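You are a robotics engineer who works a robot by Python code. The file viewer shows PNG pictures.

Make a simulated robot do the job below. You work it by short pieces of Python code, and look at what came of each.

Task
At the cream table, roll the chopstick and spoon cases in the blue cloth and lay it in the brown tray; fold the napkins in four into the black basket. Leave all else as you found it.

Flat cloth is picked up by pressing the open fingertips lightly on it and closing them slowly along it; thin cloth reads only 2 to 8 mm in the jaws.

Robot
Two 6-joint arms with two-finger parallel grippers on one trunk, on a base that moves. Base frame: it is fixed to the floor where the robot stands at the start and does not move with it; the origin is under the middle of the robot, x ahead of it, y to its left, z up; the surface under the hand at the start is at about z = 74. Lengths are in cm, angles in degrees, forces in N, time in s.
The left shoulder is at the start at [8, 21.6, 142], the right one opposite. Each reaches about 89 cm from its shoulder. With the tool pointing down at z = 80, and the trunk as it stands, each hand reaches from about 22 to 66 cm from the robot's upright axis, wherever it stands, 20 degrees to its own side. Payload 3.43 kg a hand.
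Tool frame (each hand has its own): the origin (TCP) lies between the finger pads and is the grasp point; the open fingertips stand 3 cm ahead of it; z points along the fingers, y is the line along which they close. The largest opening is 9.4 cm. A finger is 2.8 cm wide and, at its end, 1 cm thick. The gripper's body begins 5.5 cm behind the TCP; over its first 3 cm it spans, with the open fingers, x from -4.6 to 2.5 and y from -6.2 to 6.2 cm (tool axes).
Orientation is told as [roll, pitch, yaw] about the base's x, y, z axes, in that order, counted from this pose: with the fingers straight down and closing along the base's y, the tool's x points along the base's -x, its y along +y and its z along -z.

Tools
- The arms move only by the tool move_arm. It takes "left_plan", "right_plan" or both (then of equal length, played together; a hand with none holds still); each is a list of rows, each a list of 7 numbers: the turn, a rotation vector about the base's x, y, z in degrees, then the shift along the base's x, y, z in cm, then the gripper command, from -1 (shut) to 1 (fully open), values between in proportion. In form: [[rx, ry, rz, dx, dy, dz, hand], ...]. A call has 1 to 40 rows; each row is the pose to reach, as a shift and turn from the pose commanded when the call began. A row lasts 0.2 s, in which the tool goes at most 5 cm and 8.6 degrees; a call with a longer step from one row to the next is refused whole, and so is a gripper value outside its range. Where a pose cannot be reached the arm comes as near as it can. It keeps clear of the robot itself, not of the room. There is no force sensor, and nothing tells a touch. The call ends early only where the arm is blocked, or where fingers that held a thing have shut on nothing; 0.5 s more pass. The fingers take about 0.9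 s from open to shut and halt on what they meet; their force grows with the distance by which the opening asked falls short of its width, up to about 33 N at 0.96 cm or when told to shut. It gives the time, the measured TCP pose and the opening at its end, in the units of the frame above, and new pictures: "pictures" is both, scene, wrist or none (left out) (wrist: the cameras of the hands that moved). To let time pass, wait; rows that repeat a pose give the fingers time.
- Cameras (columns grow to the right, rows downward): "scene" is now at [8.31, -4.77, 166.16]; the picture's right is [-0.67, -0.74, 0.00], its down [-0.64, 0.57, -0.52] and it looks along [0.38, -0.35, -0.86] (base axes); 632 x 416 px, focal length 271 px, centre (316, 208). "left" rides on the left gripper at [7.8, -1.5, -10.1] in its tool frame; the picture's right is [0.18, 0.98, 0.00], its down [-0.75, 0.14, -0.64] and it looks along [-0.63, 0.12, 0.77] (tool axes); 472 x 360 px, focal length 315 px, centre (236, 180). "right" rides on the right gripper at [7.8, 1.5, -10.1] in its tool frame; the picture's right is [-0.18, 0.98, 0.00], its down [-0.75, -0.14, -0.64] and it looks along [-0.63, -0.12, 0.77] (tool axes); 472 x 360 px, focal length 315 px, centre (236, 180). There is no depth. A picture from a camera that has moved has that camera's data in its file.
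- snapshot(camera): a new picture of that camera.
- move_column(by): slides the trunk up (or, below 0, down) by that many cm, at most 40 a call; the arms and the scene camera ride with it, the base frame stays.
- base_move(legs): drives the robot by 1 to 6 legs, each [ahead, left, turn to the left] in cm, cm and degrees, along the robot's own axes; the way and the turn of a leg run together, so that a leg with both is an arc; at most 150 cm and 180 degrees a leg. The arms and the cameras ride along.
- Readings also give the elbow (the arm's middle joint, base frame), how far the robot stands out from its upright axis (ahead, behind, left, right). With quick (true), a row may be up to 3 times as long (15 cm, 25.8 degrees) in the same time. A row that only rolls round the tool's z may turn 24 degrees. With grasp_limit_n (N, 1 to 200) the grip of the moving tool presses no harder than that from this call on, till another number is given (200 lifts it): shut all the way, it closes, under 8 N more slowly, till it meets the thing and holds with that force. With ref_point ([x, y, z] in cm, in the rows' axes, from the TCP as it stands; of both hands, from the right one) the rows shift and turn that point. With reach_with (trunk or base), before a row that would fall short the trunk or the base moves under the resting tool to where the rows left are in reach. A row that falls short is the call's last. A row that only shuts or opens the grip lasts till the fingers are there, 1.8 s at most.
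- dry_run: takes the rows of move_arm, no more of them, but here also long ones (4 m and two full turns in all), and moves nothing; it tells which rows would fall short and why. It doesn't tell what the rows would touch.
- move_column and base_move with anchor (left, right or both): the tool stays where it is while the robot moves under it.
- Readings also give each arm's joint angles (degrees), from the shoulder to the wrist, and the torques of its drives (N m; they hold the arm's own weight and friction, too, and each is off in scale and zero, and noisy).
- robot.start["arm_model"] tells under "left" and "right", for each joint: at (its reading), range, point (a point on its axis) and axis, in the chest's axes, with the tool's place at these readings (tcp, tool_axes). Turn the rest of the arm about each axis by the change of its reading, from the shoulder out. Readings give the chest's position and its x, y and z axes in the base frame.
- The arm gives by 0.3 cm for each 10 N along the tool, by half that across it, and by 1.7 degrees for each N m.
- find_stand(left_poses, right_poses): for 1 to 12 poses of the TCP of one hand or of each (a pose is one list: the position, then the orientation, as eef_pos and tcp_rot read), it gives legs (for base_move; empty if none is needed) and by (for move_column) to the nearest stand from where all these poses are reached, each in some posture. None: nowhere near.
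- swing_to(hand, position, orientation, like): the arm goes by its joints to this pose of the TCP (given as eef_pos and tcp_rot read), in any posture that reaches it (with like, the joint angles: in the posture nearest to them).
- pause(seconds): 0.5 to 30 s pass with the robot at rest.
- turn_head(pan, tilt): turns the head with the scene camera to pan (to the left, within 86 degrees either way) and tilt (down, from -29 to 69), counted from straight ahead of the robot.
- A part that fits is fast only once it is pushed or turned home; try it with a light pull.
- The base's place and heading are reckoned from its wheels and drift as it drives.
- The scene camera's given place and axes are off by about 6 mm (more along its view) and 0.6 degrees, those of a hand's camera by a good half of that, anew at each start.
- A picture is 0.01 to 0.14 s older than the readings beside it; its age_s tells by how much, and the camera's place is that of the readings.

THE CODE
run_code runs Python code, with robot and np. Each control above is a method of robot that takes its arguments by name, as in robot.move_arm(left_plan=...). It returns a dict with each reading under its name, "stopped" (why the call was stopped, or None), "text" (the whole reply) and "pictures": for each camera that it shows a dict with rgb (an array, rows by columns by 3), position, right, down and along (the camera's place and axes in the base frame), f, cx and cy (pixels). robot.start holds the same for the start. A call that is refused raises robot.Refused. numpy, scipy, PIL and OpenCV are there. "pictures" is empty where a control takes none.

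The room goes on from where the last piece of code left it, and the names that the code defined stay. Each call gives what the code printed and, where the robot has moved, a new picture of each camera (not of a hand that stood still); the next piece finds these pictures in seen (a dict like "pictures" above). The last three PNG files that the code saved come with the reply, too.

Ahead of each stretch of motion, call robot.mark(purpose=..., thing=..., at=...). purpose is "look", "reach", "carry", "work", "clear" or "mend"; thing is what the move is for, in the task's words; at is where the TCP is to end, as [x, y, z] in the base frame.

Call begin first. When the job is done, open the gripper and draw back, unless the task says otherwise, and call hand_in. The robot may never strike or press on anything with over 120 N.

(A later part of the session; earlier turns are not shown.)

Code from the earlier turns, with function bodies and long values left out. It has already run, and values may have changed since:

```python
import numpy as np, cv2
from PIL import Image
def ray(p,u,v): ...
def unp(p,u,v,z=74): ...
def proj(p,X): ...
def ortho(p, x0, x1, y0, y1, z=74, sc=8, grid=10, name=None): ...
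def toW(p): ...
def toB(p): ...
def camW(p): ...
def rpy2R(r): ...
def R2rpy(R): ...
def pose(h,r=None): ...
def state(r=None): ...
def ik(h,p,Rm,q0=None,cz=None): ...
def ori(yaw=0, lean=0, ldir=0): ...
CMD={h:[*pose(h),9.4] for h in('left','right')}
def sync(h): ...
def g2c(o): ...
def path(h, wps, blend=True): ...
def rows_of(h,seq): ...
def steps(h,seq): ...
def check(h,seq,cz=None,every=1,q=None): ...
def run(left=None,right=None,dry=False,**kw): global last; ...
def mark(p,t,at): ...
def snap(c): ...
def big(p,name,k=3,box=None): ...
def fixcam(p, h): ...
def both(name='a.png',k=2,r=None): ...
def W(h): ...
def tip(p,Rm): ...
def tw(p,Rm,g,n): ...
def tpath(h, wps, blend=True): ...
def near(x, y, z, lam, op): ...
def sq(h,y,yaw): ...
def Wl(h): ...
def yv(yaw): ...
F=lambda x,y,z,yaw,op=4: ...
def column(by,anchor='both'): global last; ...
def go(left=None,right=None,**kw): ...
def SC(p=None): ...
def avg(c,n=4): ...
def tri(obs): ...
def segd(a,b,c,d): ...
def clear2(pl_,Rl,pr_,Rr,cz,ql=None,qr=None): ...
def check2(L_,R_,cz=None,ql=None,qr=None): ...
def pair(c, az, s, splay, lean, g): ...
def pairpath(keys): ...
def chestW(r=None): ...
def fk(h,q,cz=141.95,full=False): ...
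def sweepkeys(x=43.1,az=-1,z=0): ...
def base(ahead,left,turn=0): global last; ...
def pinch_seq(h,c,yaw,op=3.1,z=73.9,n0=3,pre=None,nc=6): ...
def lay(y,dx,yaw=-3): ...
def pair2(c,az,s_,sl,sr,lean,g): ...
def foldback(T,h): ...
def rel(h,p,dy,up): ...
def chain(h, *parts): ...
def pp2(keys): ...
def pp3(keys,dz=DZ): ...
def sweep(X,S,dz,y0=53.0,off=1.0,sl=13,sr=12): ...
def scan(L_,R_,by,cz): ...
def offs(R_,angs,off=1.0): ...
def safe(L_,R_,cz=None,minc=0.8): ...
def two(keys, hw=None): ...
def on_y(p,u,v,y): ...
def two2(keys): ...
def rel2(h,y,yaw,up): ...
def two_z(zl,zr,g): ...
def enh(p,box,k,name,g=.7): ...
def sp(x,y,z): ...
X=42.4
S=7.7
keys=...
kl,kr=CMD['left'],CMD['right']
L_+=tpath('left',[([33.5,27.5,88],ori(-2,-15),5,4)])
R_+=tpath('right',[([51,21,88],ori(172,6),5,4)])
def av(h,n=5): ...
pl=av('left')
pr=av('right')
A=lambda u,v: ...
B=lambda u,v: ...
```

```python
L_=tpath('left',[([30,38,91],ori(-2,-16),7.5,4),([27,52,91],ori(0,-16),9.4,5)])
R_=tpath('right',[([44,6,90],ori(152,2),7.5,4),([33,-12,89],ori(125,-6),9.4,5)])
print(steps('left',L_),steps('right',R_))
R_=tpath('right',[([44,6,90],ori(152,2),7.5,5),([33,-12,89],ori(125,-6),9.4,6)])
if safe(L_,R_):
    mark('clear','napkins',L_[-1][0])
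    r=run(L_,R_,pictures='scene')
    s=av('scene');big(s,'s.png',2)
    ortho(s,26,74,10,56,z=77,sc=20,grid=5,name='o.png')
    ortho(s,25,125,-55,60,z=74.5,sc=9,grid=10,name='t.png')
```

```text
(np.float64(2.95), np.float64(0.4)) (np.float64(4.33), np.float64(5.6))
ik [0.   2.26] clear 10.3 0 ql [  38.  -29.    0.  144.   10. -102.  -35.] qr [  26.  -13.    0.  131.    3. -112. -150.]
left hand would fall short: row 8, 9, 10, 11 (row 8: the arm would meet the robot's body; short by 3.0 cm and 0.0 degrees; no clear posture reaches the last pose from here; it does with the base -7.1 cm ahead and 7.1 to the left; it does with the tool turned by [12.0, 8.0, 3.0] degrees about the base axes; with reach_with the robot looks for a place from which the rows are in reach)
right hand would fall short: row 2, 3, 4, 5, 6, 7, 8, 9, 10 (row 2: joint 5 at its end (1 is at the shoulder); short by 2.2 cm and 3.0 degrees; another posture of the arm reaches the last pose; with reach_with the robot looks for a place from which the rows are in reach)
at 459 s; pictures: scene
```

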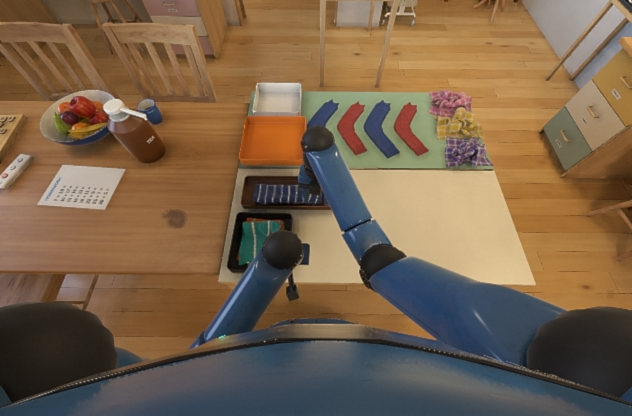

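```python
L_=tpath('left',[([33.5,39,91],ori(-2,-15),7.5,4),([33,54,92],ori(0,-14),9.4,6)])
R_=tpath('right',[([45,7,88],ori(154,-1),7.5,5),([36,-8,89],ori(130,-8),9.4,5)])
if safe(L_,R_):
    mark('clear','napkins',L_[-1][0])
    r=run(L_,R_,pictures='scene')
    s=av('scene');big(s,'s.png',2)
    ortho(s,26,74,10,56,z=77,sc=20,grid=5,name='o.png')
    pl=av('left');big(pl,'w.png',3,(0,0,472,260))
```

```text
ik [0. 0.] clear 10.2 0 ql [  31.  -16.    0.  137.    8. -110.  -28.] qr [  16.  -12.    0.  130.    2. -110. -145.]
every row is in reach
t 461.9 {'left': ([32.25, 53.96, 94.9], 'err', [-0.03, -0.04, -0.01], 'open', 9.39), 'right': ([35.47, -8.09, 92.01], 'err', [-0.11, -0.09, 0.04], 'open', 9.39)} cz 137.05
at 462 s; pictures: scene, right, left, s.png, o.png, w.png
```

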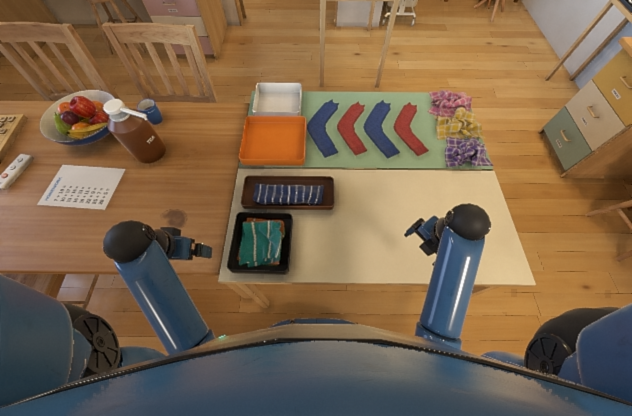

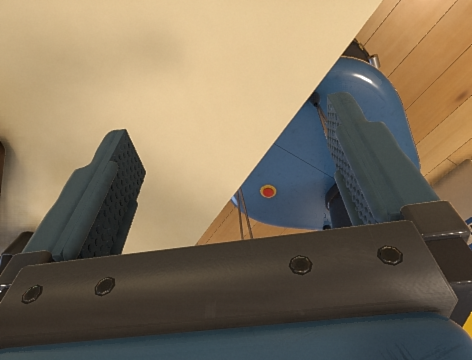

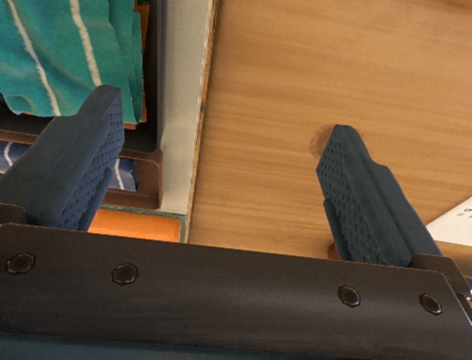

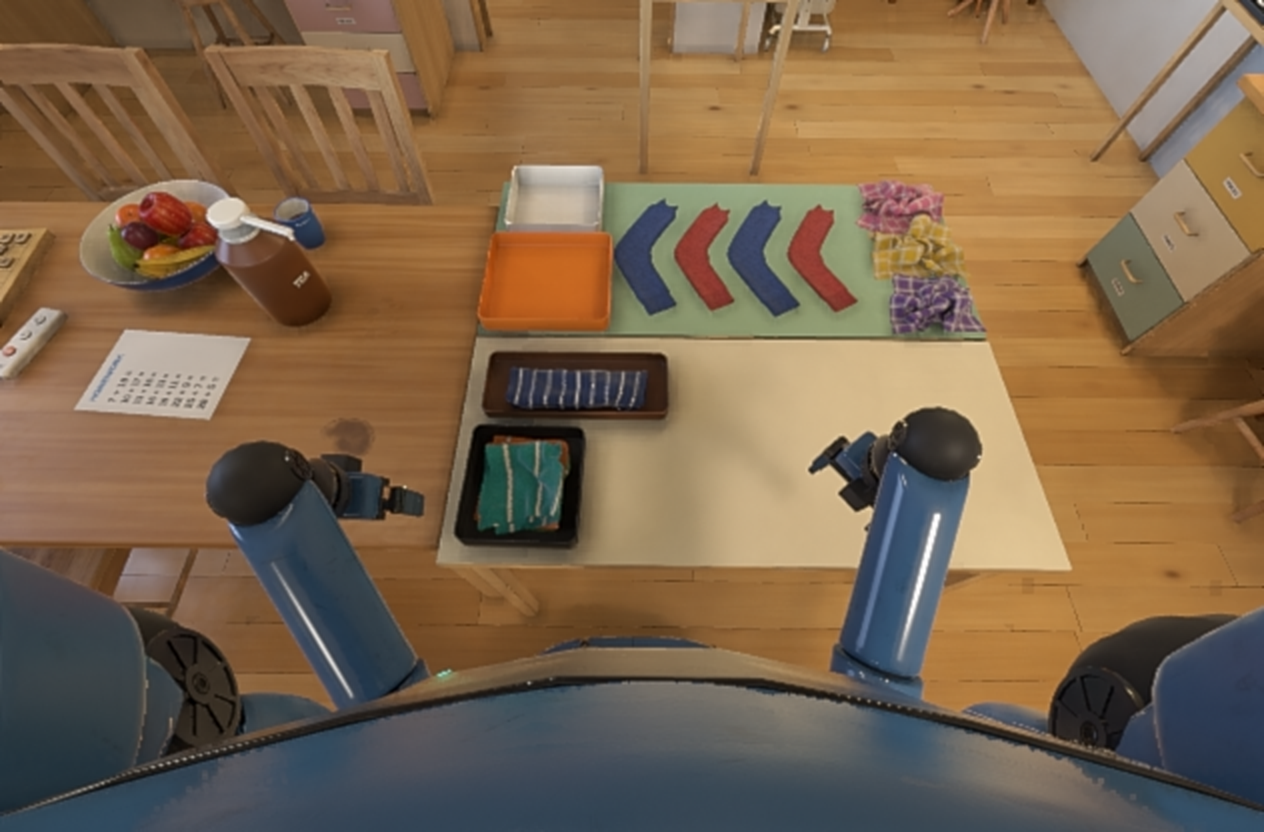

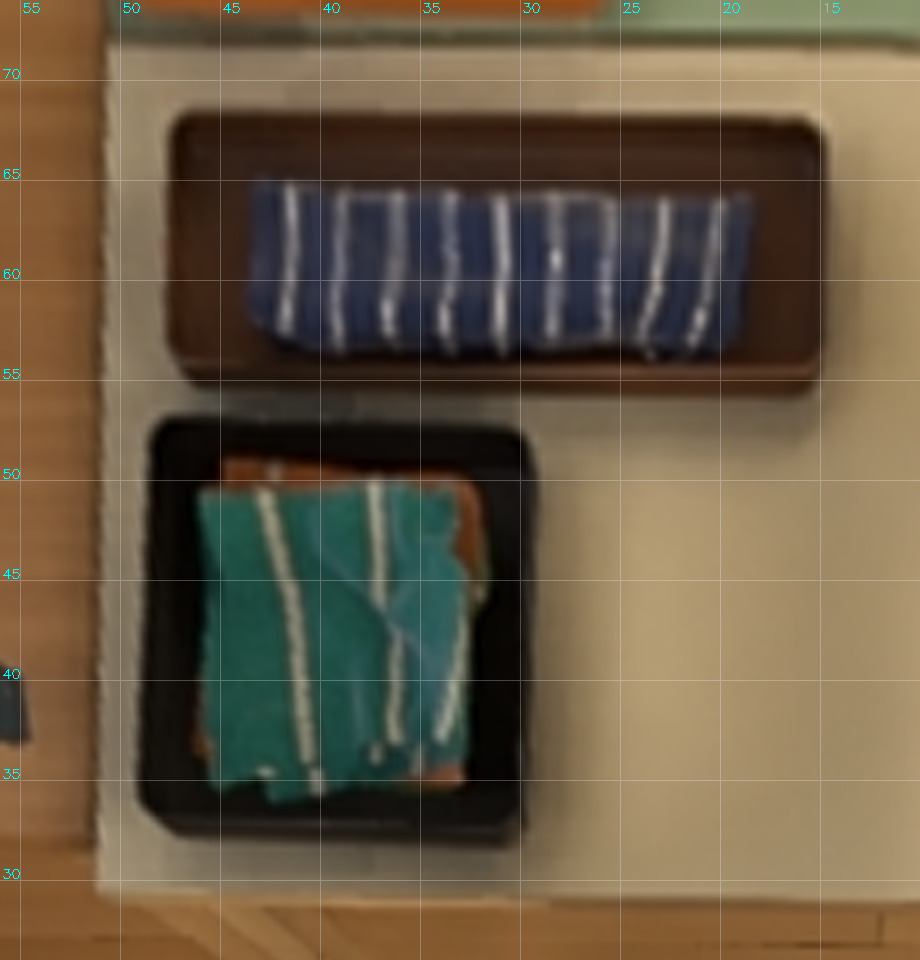

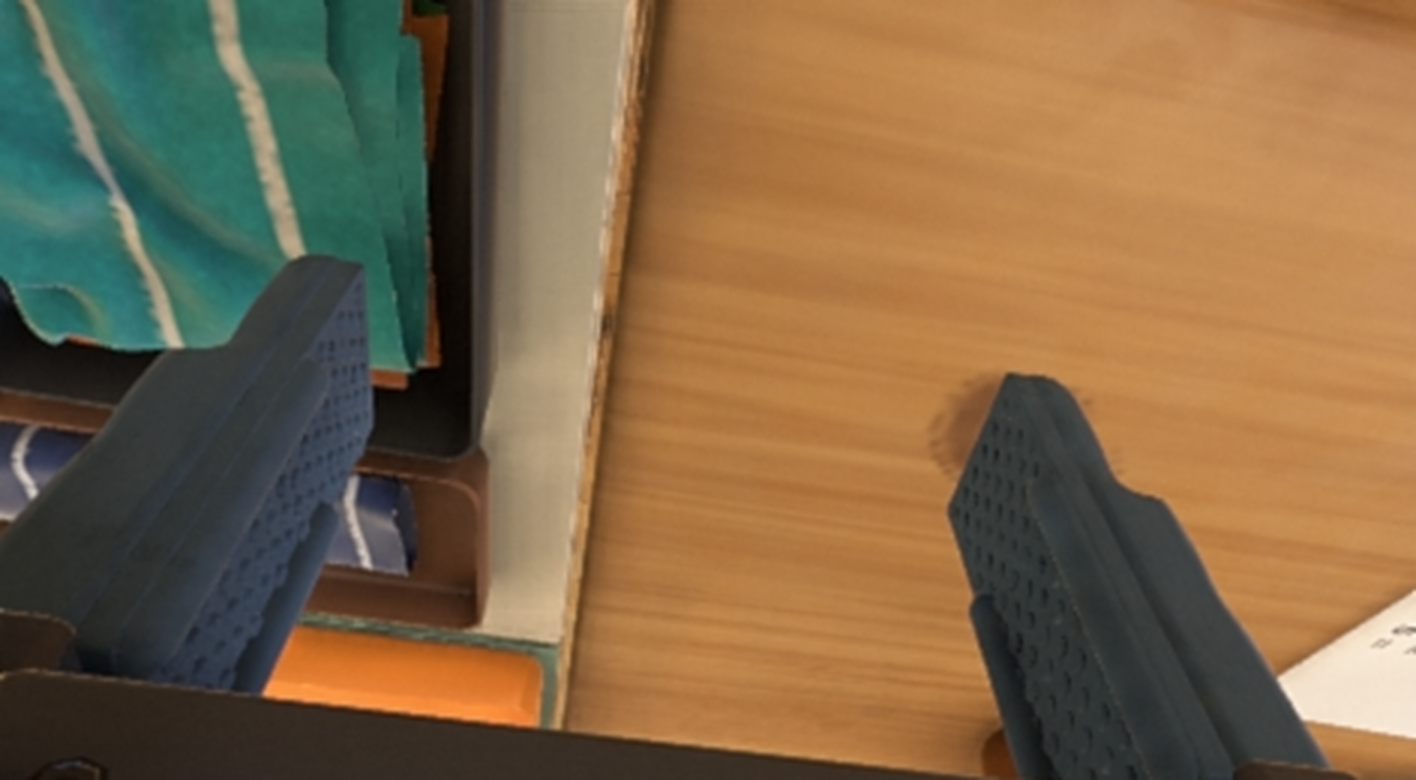

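Request:
hand_in()

```text
Handed in.
```

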